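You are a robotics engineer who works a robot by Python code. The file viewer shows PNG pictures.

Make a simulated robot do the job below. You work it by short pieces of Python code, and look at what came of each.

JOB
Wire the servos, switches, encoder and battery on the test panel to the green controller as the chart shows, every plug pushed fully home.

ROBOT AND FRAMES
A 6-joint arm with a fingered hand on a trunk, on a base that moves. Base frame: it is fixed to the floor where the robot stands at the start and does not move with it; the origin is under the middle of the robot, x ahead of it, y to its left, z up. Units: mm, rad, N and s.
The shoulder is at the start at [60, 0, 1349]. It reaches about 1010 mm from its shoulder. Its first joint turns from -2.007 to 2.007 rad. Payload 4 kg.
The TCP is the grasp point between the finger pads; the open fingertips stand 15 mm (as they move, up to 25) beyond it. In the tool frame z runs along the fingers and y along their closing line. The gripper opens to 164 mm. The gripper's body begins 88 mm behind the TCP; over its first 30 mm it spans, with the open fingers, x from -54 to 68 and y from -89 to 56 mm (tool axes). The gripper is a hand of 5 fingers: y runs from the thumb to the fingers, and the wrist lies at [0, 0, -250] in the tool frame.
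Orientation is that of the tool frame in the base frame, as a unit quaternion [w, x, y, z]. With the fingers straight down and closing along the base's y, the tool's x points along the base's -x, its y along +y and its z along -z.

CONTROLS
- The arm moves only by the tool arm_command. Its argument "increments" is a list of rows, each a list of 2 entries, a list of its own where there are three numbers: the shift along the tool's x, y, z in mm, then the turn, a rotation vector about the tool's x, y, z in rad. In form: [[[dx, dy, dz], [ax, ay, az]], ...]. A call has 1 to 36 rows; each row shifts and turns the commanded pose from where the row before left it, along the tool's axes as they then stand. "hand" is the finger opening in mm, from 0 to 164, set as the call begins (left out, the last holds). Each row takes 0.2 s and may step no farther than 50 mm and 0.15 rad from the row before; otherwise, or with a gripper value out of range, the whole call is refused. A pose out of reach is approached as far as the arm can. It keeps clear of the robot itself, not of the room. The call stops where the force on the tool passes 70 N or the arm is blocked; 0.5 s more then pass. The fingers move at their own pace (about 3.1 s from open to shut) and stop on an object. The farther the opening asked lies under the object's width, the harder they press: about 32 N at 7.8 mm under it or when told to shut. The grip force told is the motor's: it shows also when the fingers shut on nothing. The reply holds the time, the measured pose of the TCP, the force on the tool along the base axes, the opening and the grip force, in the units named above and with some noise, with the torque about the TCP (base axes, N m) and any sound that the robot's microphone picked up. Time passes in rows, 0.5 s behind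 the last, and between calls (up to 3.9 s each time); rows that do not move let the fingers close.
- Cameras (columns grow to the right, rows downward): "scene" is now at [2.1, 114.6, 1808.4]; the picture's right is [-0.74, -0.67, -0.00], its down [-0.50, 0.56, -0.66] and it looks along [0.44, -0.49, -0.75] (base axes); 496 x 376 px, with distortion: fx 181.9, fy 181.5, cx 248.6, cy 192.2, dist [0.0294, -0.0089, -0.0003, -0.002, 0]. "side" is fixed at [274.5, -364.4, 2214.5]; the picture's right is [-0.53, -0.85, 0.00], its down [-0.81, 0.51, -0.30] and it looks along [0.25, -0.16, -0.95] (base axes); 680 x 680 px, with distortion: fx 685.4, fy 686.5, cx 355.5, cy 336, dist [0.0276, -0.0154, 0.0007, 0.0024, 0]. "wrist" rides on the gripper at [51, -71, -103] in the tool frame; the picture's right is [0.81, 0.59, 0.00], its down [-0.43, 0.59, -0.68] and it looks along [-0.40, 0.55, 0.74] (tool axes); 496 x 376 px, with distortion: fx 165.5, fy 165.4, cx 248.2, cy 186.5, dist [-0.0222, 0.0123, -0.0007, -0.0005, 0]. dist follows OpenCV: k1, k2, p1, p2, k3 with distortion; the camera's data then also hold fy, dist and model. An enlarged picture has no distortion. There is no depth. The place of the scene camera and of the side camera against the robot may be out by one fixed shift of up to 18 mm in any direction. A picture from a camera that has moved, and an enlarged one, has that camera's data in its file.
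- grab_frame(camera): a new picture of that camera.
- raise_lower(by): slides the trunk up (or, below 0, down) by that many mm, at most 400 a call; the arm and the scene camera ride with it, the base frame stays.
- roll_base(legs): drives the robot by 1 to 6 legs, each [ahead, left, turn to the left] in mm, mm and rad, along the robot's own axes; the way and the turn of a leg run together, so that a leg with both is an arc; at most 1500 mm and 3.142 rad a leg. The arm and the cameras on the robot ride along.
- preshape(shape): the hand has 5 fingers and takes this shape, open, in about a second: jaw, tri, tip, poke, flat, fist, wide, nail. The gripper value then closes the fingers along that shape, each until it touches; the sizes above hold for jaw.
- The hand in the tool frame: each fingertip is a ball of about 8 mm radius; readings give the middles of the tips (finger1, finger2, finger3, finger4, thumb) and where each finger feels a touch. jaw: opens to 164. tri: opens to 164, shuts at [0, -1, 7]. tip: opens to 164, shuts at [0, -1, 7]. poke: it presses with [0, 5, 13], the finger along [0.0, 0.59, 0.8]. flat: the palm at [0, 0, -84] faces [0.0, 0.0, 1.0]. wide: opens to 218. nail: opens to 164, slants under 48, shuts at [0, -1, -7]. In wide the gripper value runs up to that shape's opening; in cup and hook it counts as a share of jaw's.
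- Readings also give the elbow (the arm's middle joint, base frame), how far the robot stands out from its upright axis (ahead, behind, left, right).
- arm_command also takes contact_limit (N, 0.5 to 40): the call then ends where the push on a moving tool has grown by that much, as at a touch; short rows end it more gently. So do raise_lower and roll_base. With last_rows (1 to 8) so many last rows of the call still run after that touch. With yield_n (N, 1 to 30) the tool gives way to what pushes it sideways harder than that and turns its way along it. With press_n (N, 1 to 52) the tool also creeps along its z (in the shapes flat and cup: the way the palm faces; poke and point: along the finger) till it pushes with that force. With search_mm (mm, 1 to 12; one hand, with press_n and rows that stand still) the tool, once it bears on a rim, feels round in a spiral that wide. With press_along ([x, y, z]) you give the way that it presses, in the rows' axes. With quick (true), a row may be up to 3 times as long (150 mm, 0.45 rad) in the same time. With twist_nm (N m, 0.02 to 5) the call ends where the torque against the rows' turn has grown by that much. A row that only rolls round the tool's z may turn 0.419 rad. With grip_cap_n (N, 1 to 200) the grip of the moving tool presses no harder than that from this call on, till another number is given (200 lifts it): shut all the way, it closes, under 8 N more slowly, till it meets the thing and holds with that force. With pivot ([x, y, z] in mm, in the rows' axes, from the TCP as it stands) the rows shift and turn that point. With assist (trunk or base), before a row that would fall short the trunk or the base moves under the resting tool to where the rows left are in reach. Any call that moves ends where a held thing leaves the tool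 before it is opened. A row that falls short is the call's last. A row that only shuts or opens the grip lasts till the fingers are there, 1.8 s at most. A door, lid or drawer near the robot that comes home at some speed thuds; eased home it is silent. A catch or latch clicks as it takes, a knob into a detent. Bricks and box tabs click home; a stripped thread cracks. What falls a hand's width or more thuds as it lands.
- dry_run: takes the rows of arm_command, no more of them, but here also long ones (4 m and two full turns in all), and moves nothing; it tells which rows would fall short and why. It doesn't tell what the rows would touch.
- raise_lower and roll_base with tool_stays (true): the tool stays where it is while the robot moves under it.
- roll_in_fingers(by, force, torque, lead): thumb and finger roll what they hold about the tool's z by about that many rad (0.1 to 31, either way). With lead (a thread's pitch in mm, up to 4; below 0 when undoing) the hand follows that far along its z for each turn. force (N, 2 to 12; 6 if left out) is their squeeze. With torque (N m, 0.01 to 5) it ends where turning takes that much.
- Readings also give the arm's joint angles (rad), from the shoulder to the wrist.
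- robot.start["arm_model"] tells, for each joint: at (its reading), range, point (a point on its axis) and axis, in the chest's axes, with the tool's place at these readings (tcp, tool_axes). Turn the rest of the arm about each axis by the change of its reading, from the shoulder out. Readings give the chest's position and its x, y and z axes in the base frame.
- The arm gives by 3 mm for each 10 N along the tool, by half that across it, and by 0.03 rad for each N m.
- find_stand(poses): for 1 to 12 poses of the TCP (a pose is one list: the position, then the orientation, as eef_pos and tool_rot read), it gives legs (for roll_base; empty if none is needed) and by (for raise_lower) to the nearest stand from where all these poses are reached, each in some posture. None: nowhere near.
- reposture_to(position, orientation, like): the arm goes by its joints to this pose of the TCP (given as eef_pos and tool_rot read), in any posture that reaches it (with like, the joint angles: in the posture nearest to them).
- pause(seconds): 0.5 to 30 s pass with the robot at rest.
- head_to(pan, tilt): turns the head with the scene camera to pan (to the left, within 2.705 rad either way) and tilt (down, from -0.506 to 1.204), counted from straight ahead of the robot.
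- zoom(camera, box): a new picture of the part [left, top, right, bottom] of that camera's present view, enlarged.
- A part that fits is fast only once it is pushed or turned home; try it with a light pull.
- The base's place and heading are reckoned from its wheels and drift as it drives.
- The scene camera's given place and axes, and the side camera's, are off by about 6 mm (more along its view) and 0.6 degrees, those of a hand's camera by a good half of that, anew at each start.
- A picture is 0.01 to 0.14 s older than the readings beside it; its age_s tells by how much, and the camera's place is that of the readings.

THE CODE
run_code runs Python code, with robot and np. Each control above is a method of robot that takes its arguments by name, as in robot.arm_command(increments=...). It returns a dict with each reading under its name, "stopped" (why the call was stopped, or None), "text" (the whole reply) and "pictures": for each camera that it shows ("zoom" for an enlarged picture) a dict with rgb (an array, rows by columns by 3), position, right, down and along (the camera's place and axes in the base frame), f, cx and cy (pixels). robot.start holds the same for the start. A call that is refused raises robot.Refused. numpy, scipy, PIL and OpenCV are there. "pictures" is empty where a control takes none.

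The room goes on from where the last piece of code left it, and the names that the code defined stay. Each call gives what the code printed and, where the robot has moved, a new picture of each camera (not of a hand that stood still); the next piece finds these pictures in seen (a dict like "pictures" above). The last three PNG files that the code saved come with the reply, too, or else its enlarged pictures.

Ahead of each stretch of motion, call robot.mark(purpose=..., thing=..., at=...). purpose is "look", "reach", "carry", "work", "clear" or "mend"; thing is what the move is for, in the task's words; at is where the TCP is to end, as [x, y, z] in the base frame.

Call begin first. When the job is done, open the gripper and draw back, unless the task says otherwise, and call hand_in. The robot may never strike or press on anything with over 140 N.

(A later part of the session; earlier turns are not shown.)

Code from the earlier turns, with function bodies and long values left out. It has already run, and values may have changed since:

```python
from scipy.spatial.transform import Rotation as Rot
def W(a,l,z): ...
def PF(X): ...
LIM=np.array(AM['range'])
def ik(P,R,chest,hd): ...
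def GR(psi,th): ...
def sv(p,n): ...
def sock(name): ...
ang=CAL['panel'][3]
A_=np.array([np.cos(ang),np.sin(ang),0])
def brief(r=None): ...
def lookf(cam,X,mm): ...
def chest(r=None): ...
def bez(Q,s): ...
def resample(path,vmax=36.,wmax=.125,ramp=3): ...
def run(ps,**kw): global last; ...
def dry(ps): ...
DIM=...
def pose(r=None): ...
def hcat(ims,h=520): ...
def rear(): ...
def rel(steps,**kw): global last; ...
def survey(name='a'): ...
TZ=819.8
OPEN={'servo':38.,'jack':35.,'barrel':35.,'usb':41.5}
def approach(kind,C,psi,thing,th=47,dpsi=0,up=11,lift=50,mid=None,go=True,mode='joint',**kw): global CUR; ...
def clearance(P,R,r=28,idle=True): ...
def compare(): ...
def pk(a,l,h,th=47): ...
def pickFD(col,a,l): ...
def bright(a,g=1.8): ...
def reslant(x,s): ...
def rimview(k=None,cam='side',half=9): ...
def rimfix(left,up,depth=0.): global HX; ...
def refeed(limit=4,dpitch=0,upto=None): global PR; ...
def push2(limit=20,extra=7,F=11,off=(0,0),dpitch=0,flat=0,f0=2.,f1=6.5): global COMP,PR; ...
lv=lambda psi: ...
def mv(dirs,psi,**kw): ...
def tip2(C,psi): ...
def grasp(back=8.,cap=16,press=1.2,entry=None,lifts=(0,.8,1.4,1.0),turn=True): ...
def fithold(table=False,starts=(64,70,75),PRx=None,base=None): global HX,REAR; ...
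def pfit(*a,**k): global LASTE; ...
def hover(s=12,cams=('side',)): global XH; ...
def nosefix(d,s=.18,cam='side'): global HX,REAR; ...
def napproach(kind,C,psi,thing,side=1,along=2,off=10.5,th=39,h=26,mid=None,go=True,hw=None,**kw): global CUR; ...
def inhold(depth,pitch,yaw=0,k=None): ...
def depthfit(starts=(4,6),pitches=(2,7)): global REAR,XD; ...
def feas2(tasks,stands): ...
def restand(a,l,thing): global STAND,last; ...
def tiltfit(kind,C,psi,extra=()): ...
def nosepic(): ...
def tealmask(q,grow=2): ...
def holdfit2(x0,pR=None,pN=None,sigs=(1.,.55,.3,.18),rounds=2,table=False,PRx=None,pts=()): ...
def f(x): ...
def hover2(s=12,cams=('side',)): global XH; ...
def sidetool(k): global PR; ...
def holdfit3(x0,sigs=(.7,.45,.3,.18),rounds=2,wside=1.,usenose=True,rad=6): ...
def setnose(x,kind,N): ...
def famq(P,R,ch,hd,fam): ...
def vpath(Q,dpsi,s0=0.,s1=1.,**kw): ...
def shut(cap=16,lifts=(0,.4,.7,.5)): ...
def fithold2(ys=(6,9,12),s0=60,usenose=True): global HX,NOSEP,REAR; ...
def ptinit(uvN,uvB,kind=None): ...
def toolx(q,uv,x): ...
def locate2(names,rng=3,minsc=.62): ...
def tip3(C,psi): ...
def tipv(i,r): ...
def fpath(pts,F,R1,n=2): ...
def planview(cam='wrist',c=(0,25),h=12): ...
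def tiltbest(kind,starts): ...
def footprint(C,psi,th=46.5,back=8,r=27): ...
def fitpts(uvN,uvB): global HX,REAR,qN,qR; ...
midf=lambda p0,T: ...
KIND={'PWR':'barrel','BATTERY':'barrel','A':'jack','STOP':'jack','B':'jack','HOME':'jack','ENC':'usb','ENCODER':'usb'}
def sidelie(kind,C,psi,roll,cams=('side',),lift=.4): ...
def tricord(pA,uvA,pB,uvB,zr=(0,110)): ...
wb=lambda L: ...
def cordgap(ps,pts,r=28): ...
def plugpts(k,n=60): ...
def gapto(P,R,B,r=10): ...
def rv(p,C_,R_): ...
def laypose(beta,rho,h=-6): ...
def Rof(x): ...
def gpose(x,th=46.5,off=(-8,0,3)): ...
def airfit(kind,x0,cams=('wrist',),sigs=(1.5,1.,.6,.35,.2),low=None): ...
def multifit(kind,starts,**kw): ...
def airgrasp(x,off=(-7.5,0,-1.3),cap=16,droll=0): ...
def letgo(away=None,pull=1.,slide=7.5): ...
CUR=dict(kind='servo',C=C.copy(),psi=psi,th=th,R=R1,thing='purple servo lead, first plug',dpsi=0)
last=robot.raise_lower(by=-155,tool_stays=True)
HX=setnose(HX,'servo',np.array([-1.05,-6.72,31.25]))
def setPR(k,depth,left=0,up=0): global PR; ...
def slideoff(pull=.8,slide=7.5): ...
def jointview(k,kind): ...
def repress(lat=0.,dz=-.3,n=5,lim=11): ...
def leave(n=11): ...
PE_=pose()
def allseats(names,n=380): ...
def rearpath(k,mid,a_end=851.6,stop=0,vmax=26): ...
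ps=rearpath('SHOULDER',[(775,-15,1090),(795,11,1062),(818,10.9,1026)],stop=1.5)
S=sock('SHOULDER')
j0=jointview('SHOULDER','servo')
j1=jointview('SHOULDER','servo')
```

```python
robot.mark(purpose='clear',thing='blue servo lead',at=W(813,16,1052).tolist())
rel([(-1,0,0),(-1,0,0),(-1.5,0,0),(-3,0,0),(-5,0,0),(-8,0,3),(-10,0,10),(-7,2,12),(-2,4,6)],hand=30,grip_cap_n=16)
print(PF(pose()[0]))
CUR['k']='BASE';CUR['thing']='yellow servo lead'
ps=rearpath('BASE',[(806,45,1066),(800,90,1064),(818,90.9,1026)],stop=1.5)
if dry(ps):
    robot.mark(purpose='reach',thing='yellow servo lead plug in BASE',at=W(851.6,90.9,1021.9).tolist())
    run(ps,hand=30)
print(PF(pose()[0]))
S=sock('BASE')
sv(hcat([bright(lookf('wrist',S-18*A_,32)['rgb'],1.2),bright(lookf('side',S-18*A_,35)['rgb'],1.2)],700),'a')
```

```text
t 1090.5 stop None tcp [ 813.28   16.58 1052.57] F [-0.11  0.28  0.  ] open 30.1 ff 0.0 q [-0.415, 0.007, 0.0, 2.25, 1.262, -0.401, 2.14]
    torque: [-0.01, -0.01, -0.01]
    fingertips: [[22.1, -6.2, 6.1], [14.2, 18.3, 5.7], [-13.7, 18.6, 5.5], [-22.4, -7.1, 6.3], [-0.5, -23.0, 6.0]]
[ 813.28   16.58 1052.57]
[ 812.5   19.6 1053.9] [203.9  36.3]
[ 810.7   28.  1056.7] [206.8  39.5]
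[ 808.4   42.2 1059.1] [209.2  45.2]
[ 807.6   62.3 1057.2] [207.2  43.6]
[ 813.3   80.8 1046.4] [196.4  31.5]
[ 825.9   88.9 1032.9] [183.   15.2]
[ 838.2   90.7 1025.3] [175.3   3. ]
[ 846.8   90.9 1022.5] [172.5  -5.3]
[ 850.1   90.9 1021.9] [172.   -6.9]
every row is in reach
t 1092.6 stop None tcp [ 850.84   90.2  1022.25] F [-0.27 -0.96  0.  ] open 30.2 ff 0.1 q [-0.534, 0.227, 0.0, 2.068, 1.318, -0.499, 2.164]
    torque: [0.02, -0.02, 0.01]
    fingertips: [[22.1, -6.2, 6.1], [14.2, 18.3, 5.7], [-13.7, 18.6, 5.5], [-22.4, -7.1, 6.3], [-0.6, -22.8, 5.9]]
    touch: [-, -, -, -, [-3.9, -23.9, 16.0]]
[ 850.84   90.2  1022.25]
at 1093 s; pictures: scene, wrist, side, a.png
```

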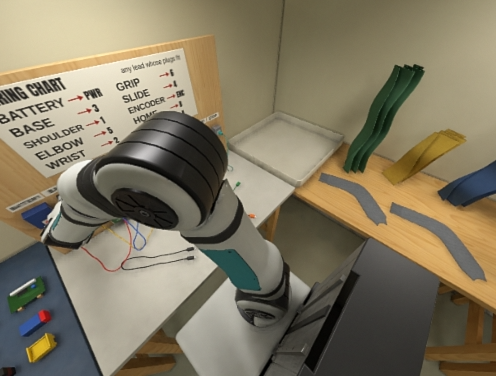

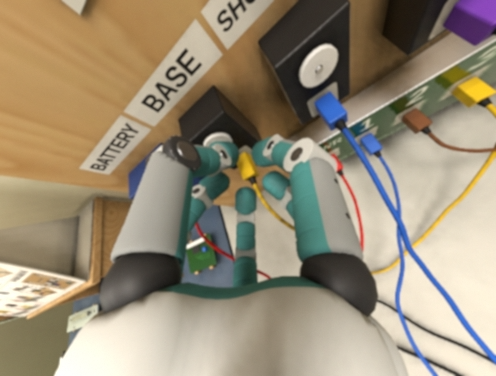

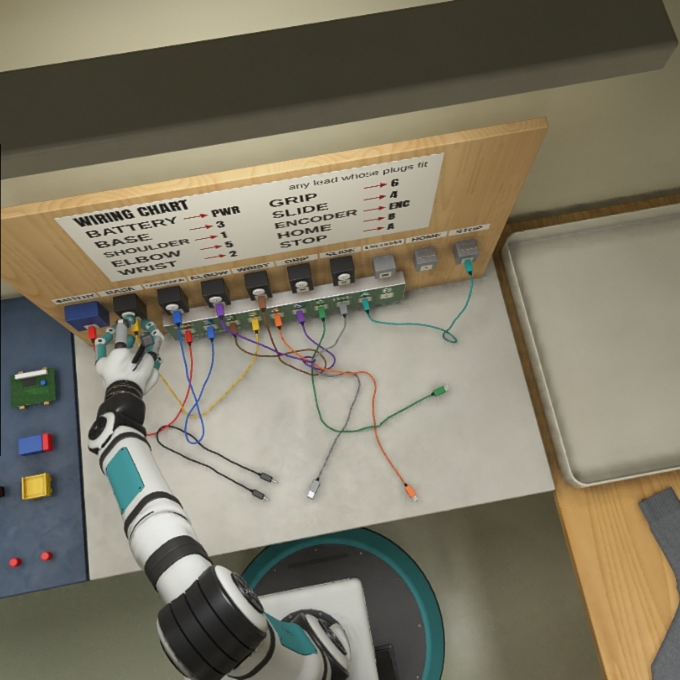

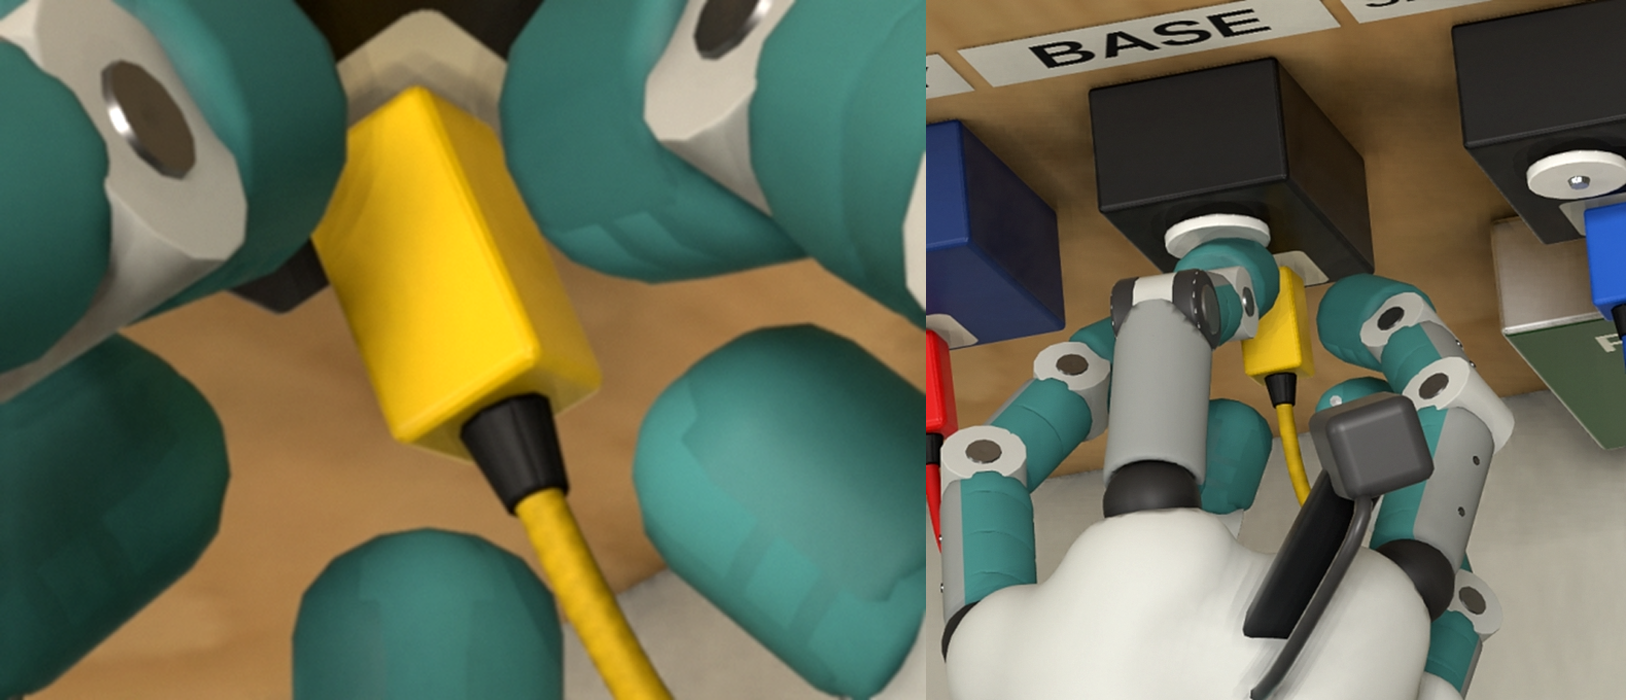

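```python
j0=jointview('BASE','servo')
repress(lat=0.4,n=6)
print(PF(pose()[0]))
j1=jointview('BASE','servo')
sv(hcat([j0,j1,bright(lookf('wrist',S-18*A_,32)['rgb'],1.2)],560),'a')
sv(allseats(['BATTERY','SHOULDER','ELBOW','WRIST']),'b')
```

```text
t 1098.0 stop None tcp [ 850.5    90.3  1022.24] F [-1.94 -0.53 -1.1 ] open 10.8 ff 14.1 q [-0.534, 0.225, 0.0, 2.068, 1.319, -0.497, 2.162]
    torque: [0.02, 0.06, -0.01]
    fingertips: [[9.8, -2.3, 4.0], [9.2, 11.2, 6.4], [-8.7, 10.9, 6.8], [-8.7, -1.2, 4.4], [0.2, -9.4, 5.0]]
    touch: [-, [6.5, 9.7, 12.5], [-7.2, 10.9, 12.6], -, -]
t 1099.7 stop stopped in row 6: the force on the tool changed by as much as was asked; the commanded pose now lies on the row's line, as far along as the tool got tcp [ 851.07   91.64 1022.07] F [-5.94 -1.   -0.2 ] open 10.7 ff 14.2 q [-0.532, 0.229, 0.0, 2.063, 1.333, -0.494, 2.149]
    torque: [0.03, 0.04, 0.0]
    fingertips: [[9.8, -2.3, 4.0], [8.8, 11.0, 6.2], [-9.4, 12.4, 6.2], [-8.7, -1.2, 4.4], [0.1, -8.0, 3.7]]
    touch: [[6.1, -1.2, 6.9], [7.2, 10.3, 12.5], [-6.5, 9.9, 13.4], -, -]
    stopped in row 6: the force on the tool changed by as much as was asked; the commanded pose now lies on the row's line, as far along as the tool got
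[ 851.07   91.64 1022.07]
BATTERY gap -0.19 top edge 0.31 pitch, yaw [5.1 1.4] 0.25
SHOULDER gap -0.17 top edge -0.27 pitch, yaw [-0.7 -0.5] 0.16
ELBOW gap -0.16 top edge 0.21 pitch, yaw [3.9 1.1] 0.17
WRIST gap -0.16 top edge 0.07 pitch, yaw [3.5 0.6] 0.18
at 1100 s; pictures: scene, wrist, side, a.png, b.png
```

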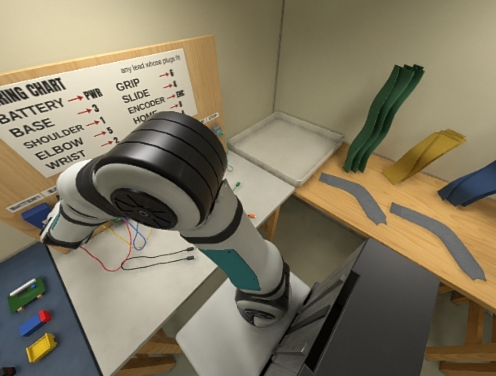

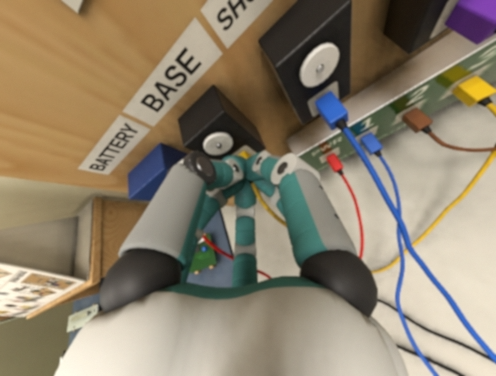

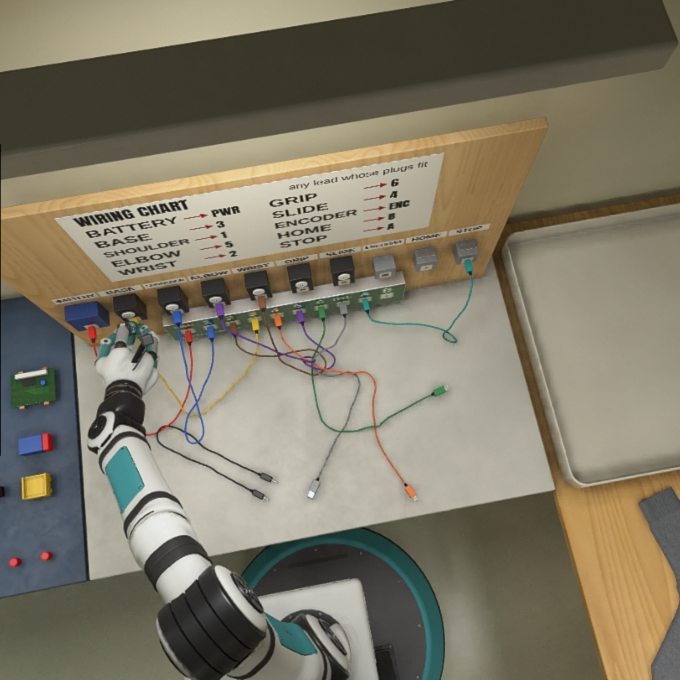

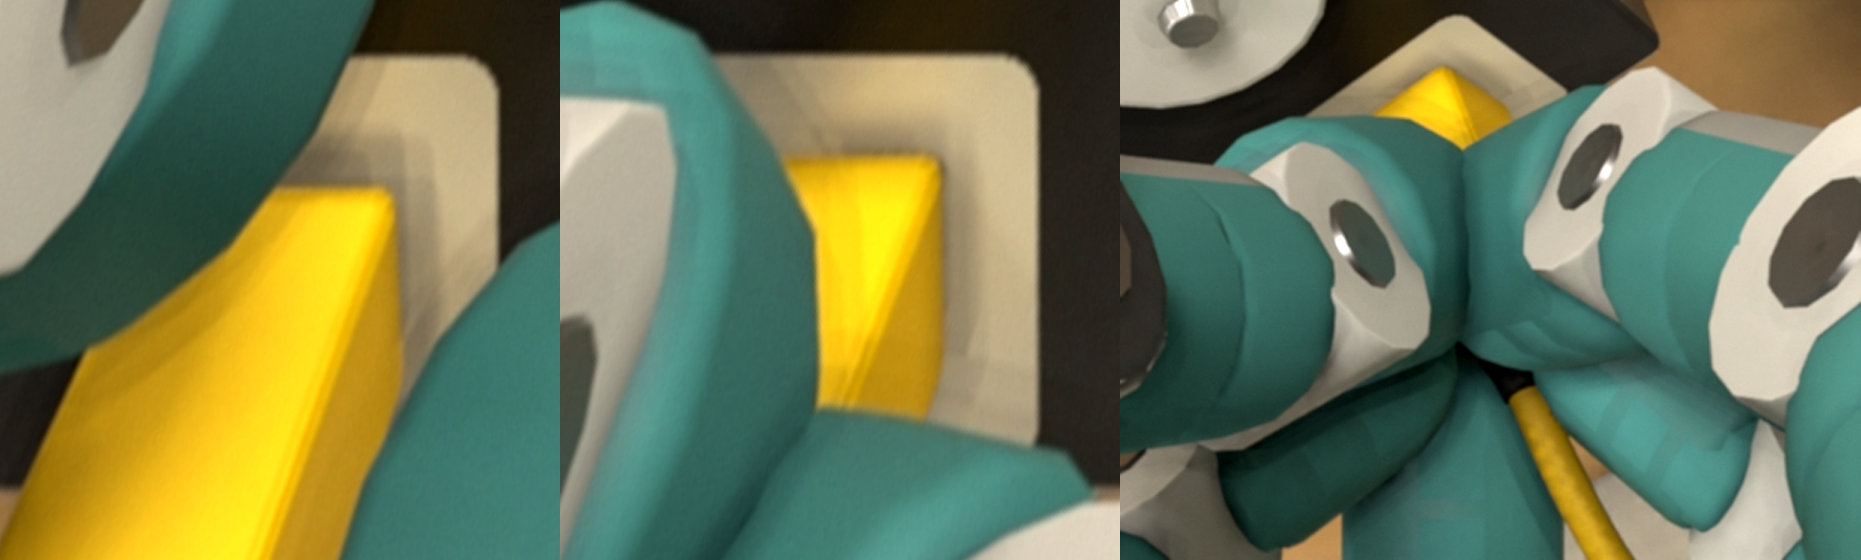

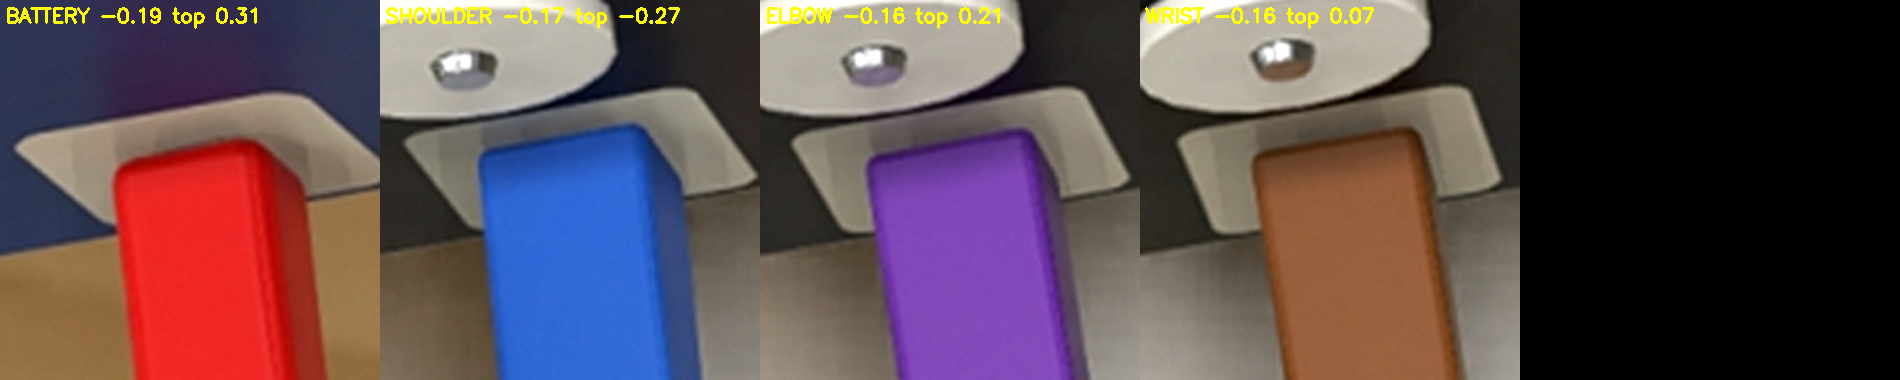

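```python
FD=survey('b')
ims=[bright(lookf('side',W(705,95,TZ),75)['rgb'],1.1),bright(lookf('wrist',W(705,95,TZ),90)['rgb'],1.1)]
sv(hcat(ims,750),'a')
```

```text
0 red [894.  32.] 8
1 blk [890. 152.] 53
2 blk [ 876. -150.] -134
3 blk [571. -90.] -122
4 blk [542. -69.] -125
5 blk [456. 175.] 30
6 yel [ 894. -113.] 3
7 teal [ 895. -356.] 0
8 blue [894. -16.] 2
9 brown [ 940. -134.] 8
10 grey [925. 174.] -16
11 grey [ 810. -213.] 80
12 grey [ 784. -256.] -7
13 grey [714.  69.] -20
14 green [ 895. -258.] 0
15 green [ 679. -470.] -76
16 purp [939. -42.] 2
17 purp [ 894. -211.] 5
18 org [ 490. -368.] -154
at 1100 s; pictures: b.png, a.png
```

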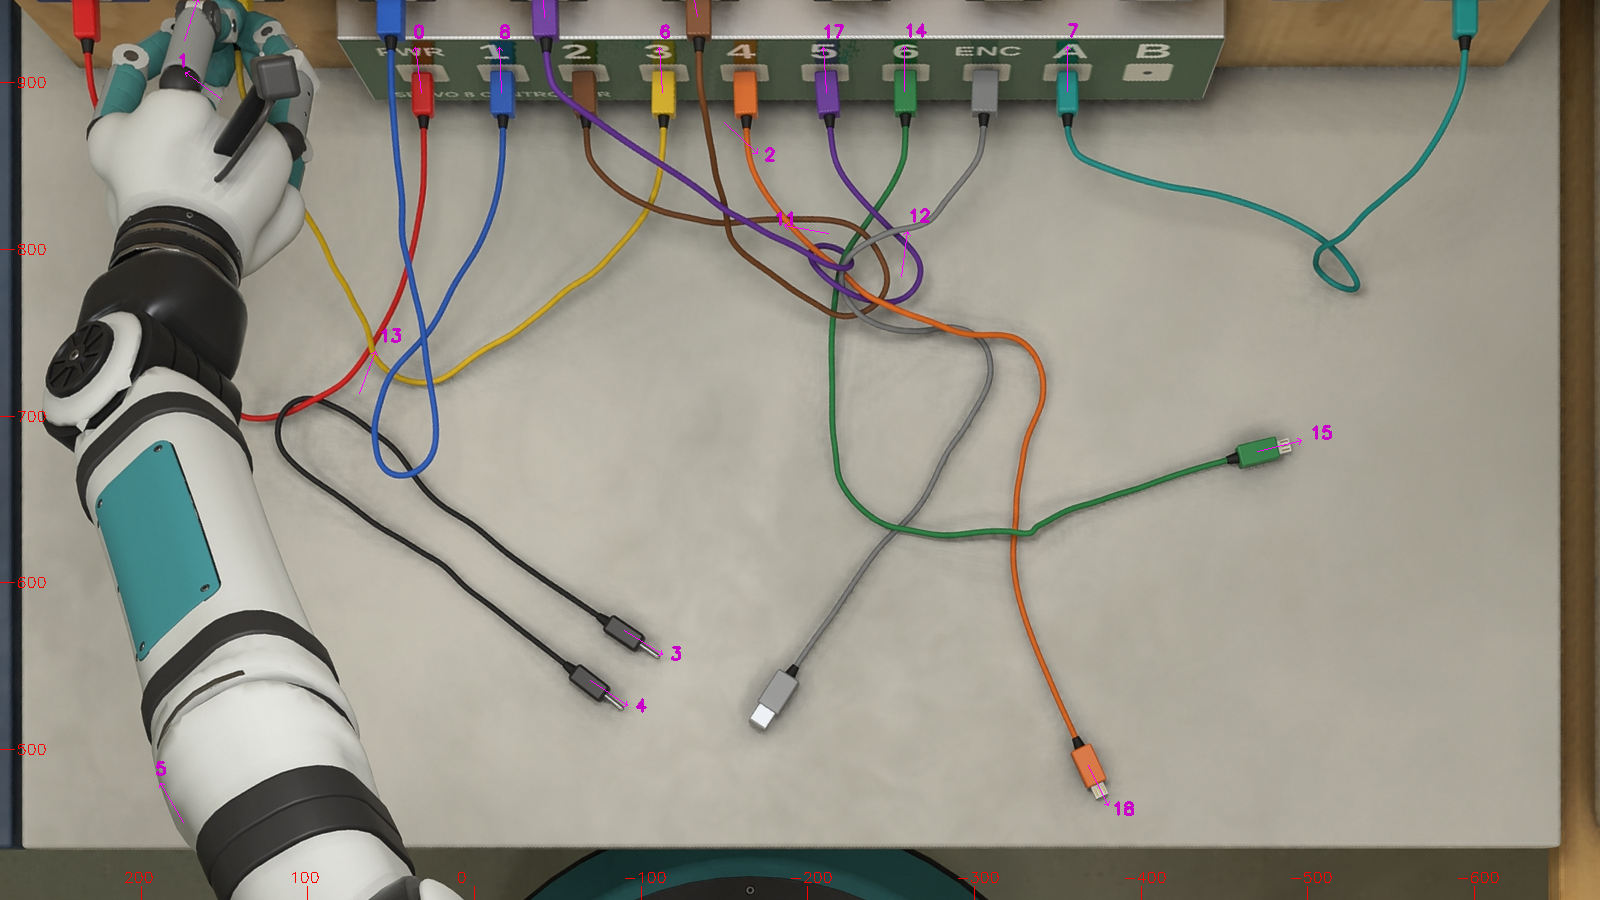

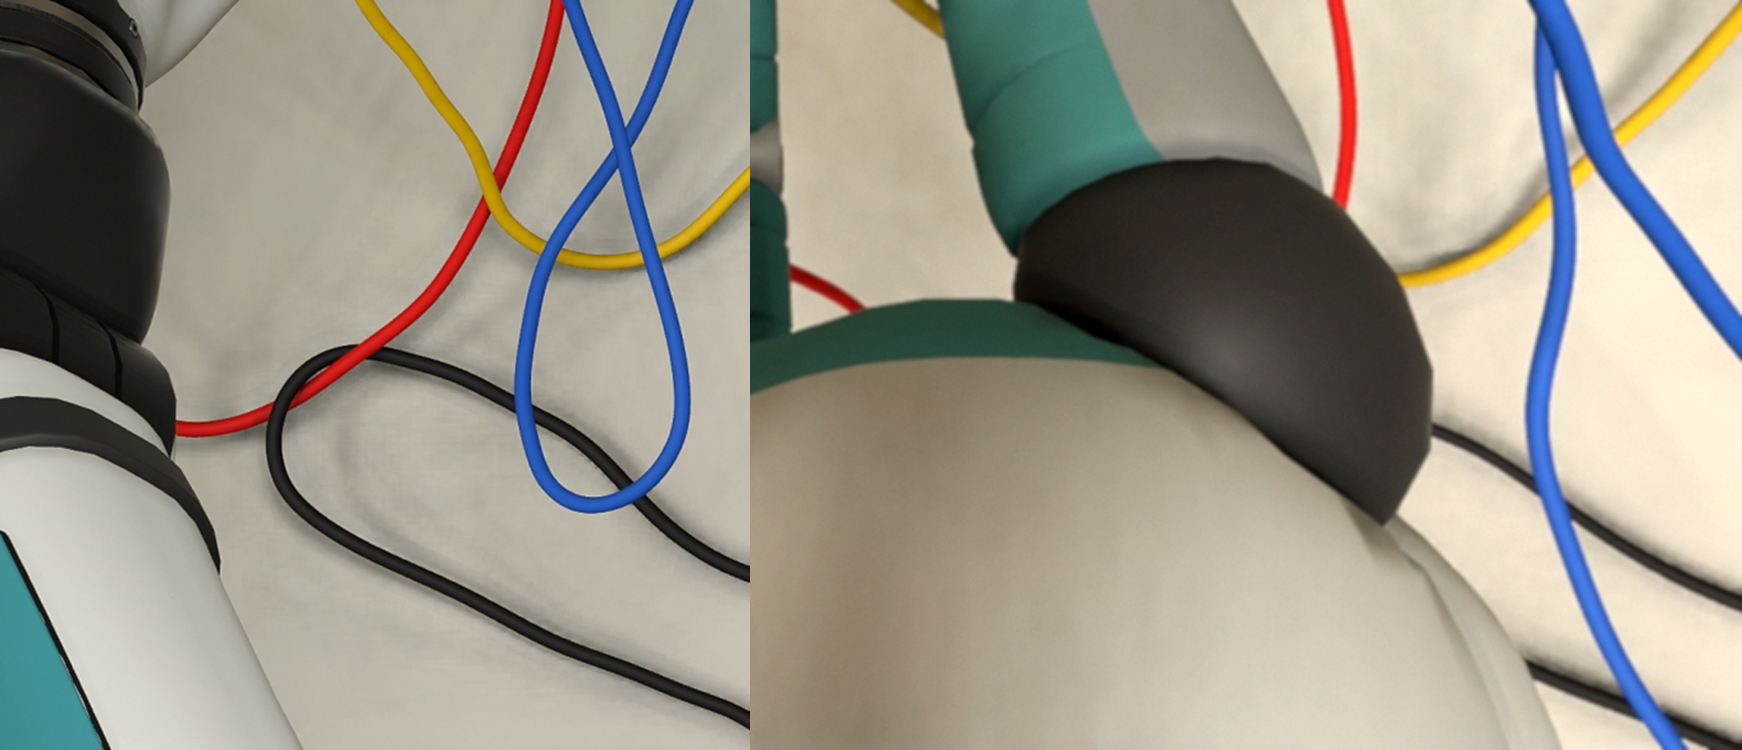

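```python
print(DIM,OPEN,KIND,chest())
```

```text
{'servo': array([24.  , 13.  , 11.  ,  0.55,  8.  ,  8.  ,  4.  ,  0.  ]), 'jack': array([24.  , 11.  , 11.  ,  1.35, 14.  ,  3.3 ,  3.3 ,  1.5 ]), 'barrel': array([24. , 11. , 11. ,  1.3,  9.5,  5.5,  5.5,  1.5]), 'usb': array([24. , 15. , 12. ,  0.5, 12. , 12. ,  8. ,  1.5])} {'servo': 38.0, 'jack': 35.0, 'barrel': 35.0, 'usb': 41.5} {'PWR': 'barrel', 'BATTERY': 'barrel', 'A': 'jack', 'STOP': 'jack', 'B': 'jack', 'HOME': 'jack', 'ENC': 'usb', 'ENCODER': 'usb', 'red': 'barrel', 'blk': 'jack', 'teal': 'jack', 'grey': 'usb', 'yel': 'servo', 'blue': 'servo', 'brown': 'servo', 'green': 'servo', 'purp': 'servo', 'org': 'servo'} (array([ 128.2, -188.8, 1049.8]), -0.3675256405828063)
at 1100 s; pictures: none, as the robot has not moved
```

```python
print(HX,np.degrees(HX[3:]),CUR['kind'])
def ins(k,sl):
    x=HX.copy();x[3]=0;x[5]=0
    R=GR(ang,np.radians(sl));return sock(k)-28*A_-R@np.array([0,10,7.]),R
T=dict(green=pk(679,-470,-76),org=pk(490,-368,-154),blk4=pk(542,-69,-125),blk2=pk(620,-80,80),grey=pk(530,-180,150),GRIP=ins('GRIP',56),SLIDE=ins('SLIDE',56),ENCODER=ins('ENCODER',56),HOME=ins('HOME',56),B=ins('B',50))
feas2(T,[(190,-131,z) for z in (1049,1075,1100,1130,1160,1190)])
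print(PF(chest()[0]))
```

```text
[-0.4   5.15 15.16  0.    0.94  0.03] [ 0.   53.58  1.88] servo
                       green         org        blk4        blk2        grey        GRIP       SLIDE      ENCODE        HOME           B
 190  -131  1049   0.38/ 0.38  0.18/ 0.18  0.08/ 0.07  0.20/ 0.20  0.03/-0.12  0.39/ 0.39  0.47/ 0.47  0.58/ 0.58  0.69/ 0.69  0.62/ 0.62
 190  -131  1075   0.38/ 0.38  0.23/ 0.23  0.13/ 0.07  0.21/ 0.21  0.08/-0.12  0.37/ 0.37  0.45/ 0.45  0.58/ 0.58  0.73/ 0.73  0.61/ 0.61
 190  -131  1100   0.40/ 0.40  0.27/ 0.20  0.18/ 0.07  0.23/ 0.23  0.13/-0.12  0.36/ 0.36  0.44/ 0.44  0.57/ 0.57  0.73/ 0.73  0.62/ 0.62
 190  -131  1130   0.42/ 0.31  0.32/ 0.16  0.23/ 0.05  0.25/ 0.17  0.18/-0.12  0.31/ 0.28  0.43/ 0.43  0.56/ 0.56  0.72/ 0.72  0.63/ 0.54
 190  -131  1160   0.45/ 0.23  0.36/ 0.13  0.28/ 0.03  0.28/ 0.09  0.23/-0.11  0.22/ 0.18  0.42/ 0.41  0.55/ 0.55  0.72/ 0.72  0.64/ 0.44
 190  -131  1190   0.48/ 0.16  0.40/ 0.09  0.32/ 0.01  0.32/ 0.02  0.27/-0.11  0.16/ 0.11  0.43/ 0.30  0.55/ 0.49  0.72/ 0.68  0.67/ 0.36
[ 187.42 -130.21 1049.8 ]
at 1100 s; pictures: none, as the robot has not moved
```

```python
robot.mark(purpose='clear',thing='yellow servo lead',at=W(800,91,1130).tolist())
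rel([(-1,0,0),(-1,0,0),(-1.5,0,0),(-3,0,0),(-5,0,0),(-8,0,3),(-13,0,10),(-12,0,12),(-6,0,7)],hand=34,grip_cap_n=16)
last=robot.raise_lower(by=75);brief()
print(PF(chest()[0]),LIM.T)
ch,hd=chest()
for k,(P,R) in T.items(): print(k,[np.round(q,2).tolist() for q in sorted(ik(P,R,ch,hd),key=lambda x:-x[5])])
sv(allseats(['BATTERY','BASE','SHOULDER','ELBOW','WRIST']),'a')
```

```text
t 1101.8 stop None tcp [ 800.87   91.76 1054.88] F [ 0.01 -0.32 -0.2 ] open 34.3 ff 0.1 q [-0.597, 0.07, 0.0, 2.168, 1.475, -0.536, 2.03]
    torque: [-0.01, 0.01, -0.04]
    fingertips: [[24.1, -7.7, 6.6], [13.9, 20.1, 6.1], [-15.4, 20.3, 7.7], [-23.4, -7.8, 7.6], [-0.5, -24.8, 6.3]]
t 1103.3 stop None tcp [ 802.02   91.05 1128.2 ] F [ 0.18 -0.47  0.2 ] open 34.4 ff 0.0 q [-0.595, 0.073, 0.0, 2.168, 1.471, -0.534, 2.032]
    torque: [0.01, -0.01, 0.02]
    fingertips: [[24.1, -7.7, 6.6], [13.9, 20.1, 6.1], [-15.4, 20.3, 7.7], [-23.4, -7.8, 7.6], [-0.5, -24.8, 6.3]]
[ 189.49 -130.59 1125.  ] [[-1.95 -0.31  0.    0.03 -2.86 -1.41 -3.  ]
 [ 1.95  2.71  0.    2.57  2.86  1.41  3.  ]]
green [[0.4, 0.64, 0.0, 2.15, -1.87, 0.66, -0.47], [0.4, 0.64, 0.0, 2.15, 1.28, -0.66, 2.67]]
org [[0.37, 0.66, 0.0, 2.1, -0.65, 1.1, -0.31], [0.37, 0.66, 0.0, 2.1, 2.49, -1.1, 2.83]]
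blk4 [[-0.49, 0.68, 0.0, 2.05, -0.37, 1.19, -0.2], [-0.49, 0.68, 0.0, 2.05, 2.78, -1.19, 2.95]]
blk2 [[0.37, 0.57, 0.0, 2.32, 1.17, 0.89, 0.32], [0.37, 0.57, 0.0, 2.32, -1.97, -0.89, -2.82]]
grey [[0.31, 0.7, 0.0, 2.02, 0.16, 1.24, 0.09], [0.31, 0.7, 0.0, 2.02, -2.98, -1.24, -3.05]]
GRIP [[0.25, 0.26, 0.0, 2.22, 2.53, 0.36, 0.44], [0.25, 0.26, 0.0, 2.22, -0.61, -0.36, -2.7]]
SLIDE [[0.42, 0.31, 0.0, 2.13, 2.15, 0.42, 0.7], [0.42, 0.31, 0.0, 2.13, -0.99, -0.42, -2.44]]
ENCODER [[0.58, 0.4, 0.0, 2.01, 1.86, 0.49, 0.89], [0.58, 0.4, 0.0, 2.01, -1.28, -0.49, -2.25]]
HOME [[0.71, 0.5, 0.0, 1.84, 1.64, 0.57, 1.05], [0.71, 0.5, 0.0, 1.84, -1.5, -0.57, -2.1]]
B [[0.57, 0.63, 0.0, 1.94, 2.01, 0.48, 0.7], [0.57, 0.63, 0.0, 1.94, -1.14, -0.48, -2.44]]
BATTERY gap 0.25 top edge 0.17 pitch, yaw [-0.6  1.2] 0.59
BASE gap 0.16 top edge 0.02 pitch, yaw [-1.1  0.3] 0.62
SHOULDER gap -0.16 top edge -0.28 pitch, yaw [-0.5 -0.5] 0.17
ELBOW gap -0.16 top edge 0.2 pitch, yaw [3.9 1.1] 0.17
WRIST gap -0.16 top edge 0.07 pitch, yaw [3.6 0.6] 0.18
at 1103 s; pictures: scene, wrist, side, a.png
```

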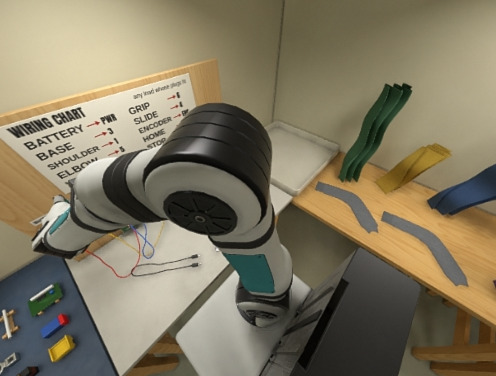

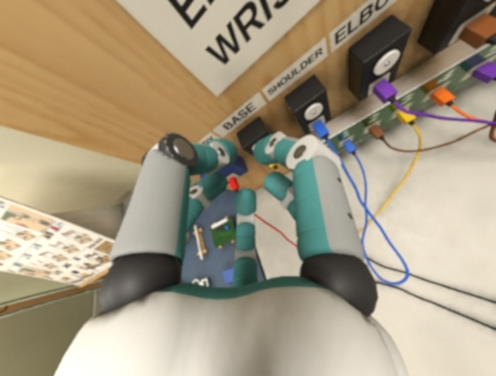

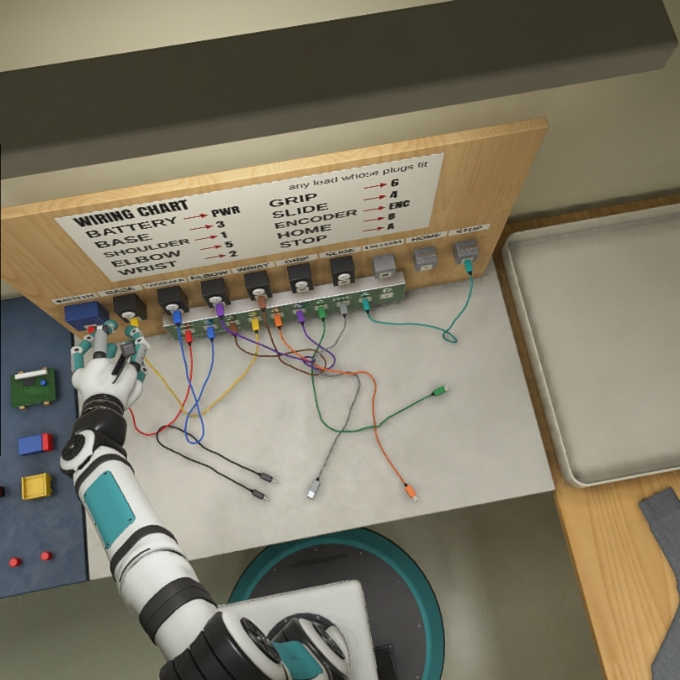

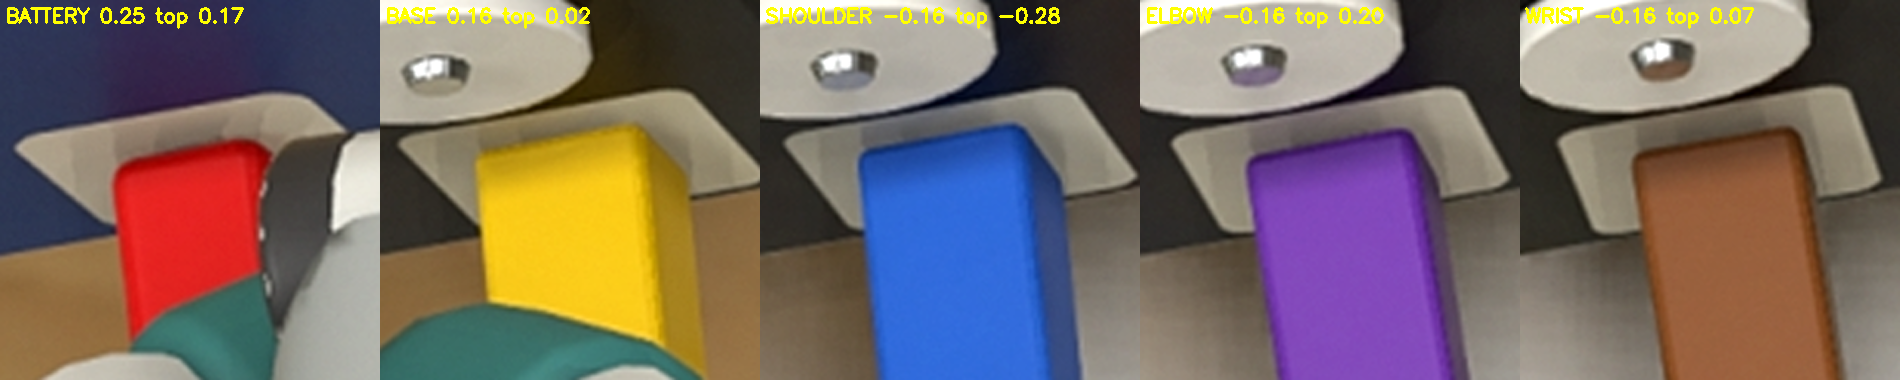

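```python
C,psi,im=pickFD('green',679,-470)
print(PF(C),np.degrees(psi-ang));sv(im,'b')
ps=approach('servo',C,psi,'green servo lead, second plug',th=46.5,fam='-',mid=[W(735,-130,1120),W(668,-440,990)],s0=.05,s1=.85,go=False)
```

```text
side fit [ 678.48 -469.98  825.5 ] -76.0 [(7182, 0.119)]
[ 678.48 -469.98  825.5 ] -76.02543418251035
plan: 22 rows, margin 0.08 (end 0.38), max dq 0.02, table 10.7 (mid 54.8), panel 82.9, pitch -3..10, q end [ 0.4   0.6   0.    2.16  1.31 -0.64  2.63]
every row is in reach
at 1103 s; pictures: scene, wrist, side, b.png
```

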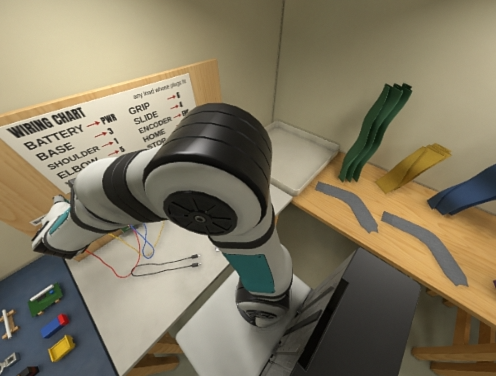

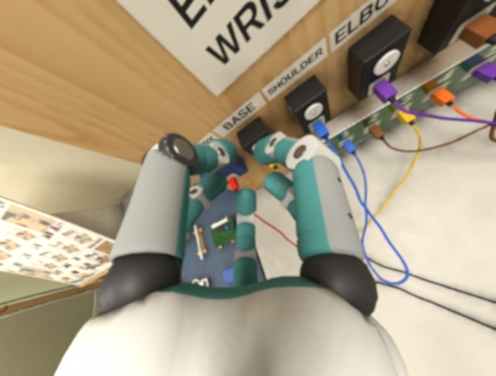

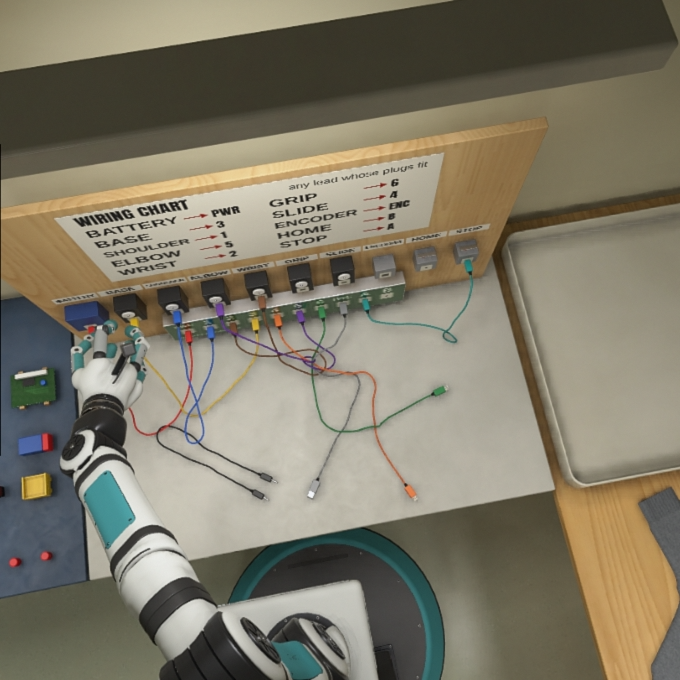

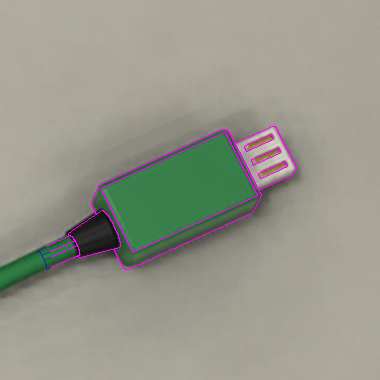

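```python
ps=approach('servo',C,psi,'green servo lead, second plug',th=46.5,fam='-',mid=[W(775,-140,1115),W(690,-450,990)],s0=.05,s1=.85,go=True)
x,im=tiltfit('servo',CUR['C'],CUR['psi']);CUR.update(C=x[:3],psi=x[3])
sv(hcat([im,footprint(CUR['C'],CUR['psi'])],600),'a')
```

```text
plan: 22 rows, margin 0.15 (end 0.38), max dq 0.02, table 10.7 (mid 54.7), panel 82.9, pitch -3..10, q end [ 0.4   0.6   0.    2.16  1.31 -0.64  2.63]
every row is in reach
t 1108.9 stop None tcp [ 679.65 -470.06  859.73] F [-0.03  0.63  0.2 ] open 37.9 ff 0.0 q [0.4, 0.6, 0.0, 2.159, 1.311, -0.639, 2.635]
    torque: [0.0, -0.04, -0.01]
    fingertips: [[26.0, -9.3, 7.0], [16.0, 21.6, 6.3], [-16.3, 20.7, 6.3], [-26.1, -8.8, 6.8], [-0.1, -26.8, 6.1]]
plug [ 678.92 -469.99  825.5 ] -76.3 [(5731, 0.116)]
f2 [ -9.93 -15.22  14.1 ] f3 [-9.54 17.07 14.99] pinch [-8.4   0.78 14.93]
plug [ 678.67 -469.96  826.11] head, nose down, roll [-77.02  -1.97  -1.29] [(5738, 0.121)] [0.05 0.04 0.12] [0.17 0.39 0.43]
f2 [ -9.65 -15.12  13.49] f3 [-9.67 17.18 14.38] pinch [-8.32  0.9  14.32]
at 1109 s; pictures: scene, wrist, side, a.png
```

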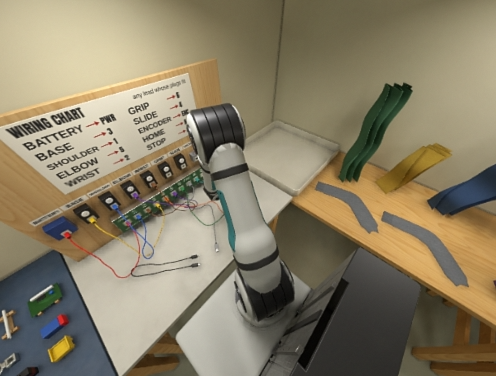

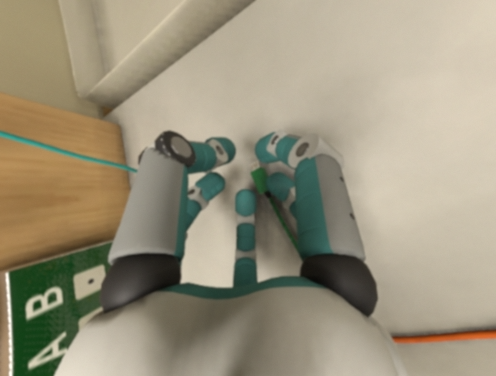

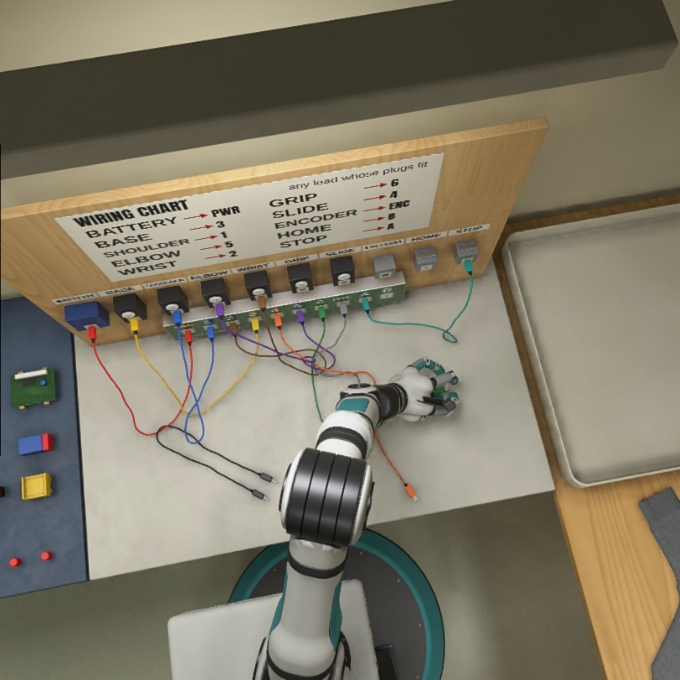

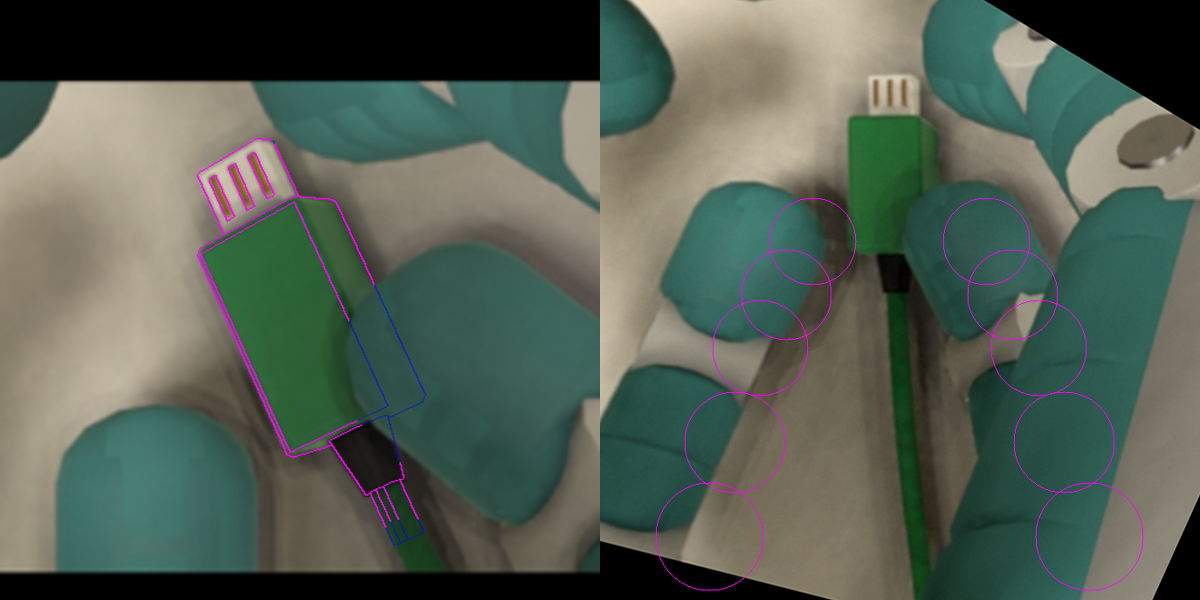

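```python
grasp(back=7.8,cap=16,press=.7,lifts=(0,.4,.7,.5))
sv(hcat([rear(),nosepic()],600),'a')
```

```text
t 1109.9 stop None tcp [ 679.11 -471.32  849.22] F [ 0.61 -0.19  0.  ] open 37.9 ff 0.1 q [0.403, 0.63, 0.0, 2.152, 1.278, -0.644, 2.672]
    torque: [0.02, -0.01, 0.01]
    fingertips: [[26.0, -9.3, 7.0], [15.9, 21.2, 6.0], [-16.3, 20.7, 6.3], [-26.1, -8.8, 6.8], [-0.1, -26.8, 6.1]]
    touch: [-, [14.4, 28.2, 11.4], -, -, -]
t 1116.0 stop None tcp [ 679.27 -470.95  850.3 ] F [-0.37 -0.14  1.  ] open 24.9 ff 15.6 q [0.403, 0.627, 0.0, 2.154, 1.281, -0.642, 2.667]
    torque: [0.01, 0.0, 0.03]
    fingertips: [[8.7, -3.2, 0.8], [12.1, 8.8, 2.8], [-12.0, 8.2, 3.1], [-8.3, -2.6, -0.7], [0.2, -11.8, 2.4]]
    touch: [[7.1, 0.2, 4.9], [8.1, 7.2, 3.0], [-7.5, 6.1, 2.9], [-7.1, -1.1, 4.2], -]
pinch height 11.2049104821441
at 1118 s; pictures: scene, wrist, side, a.png
```

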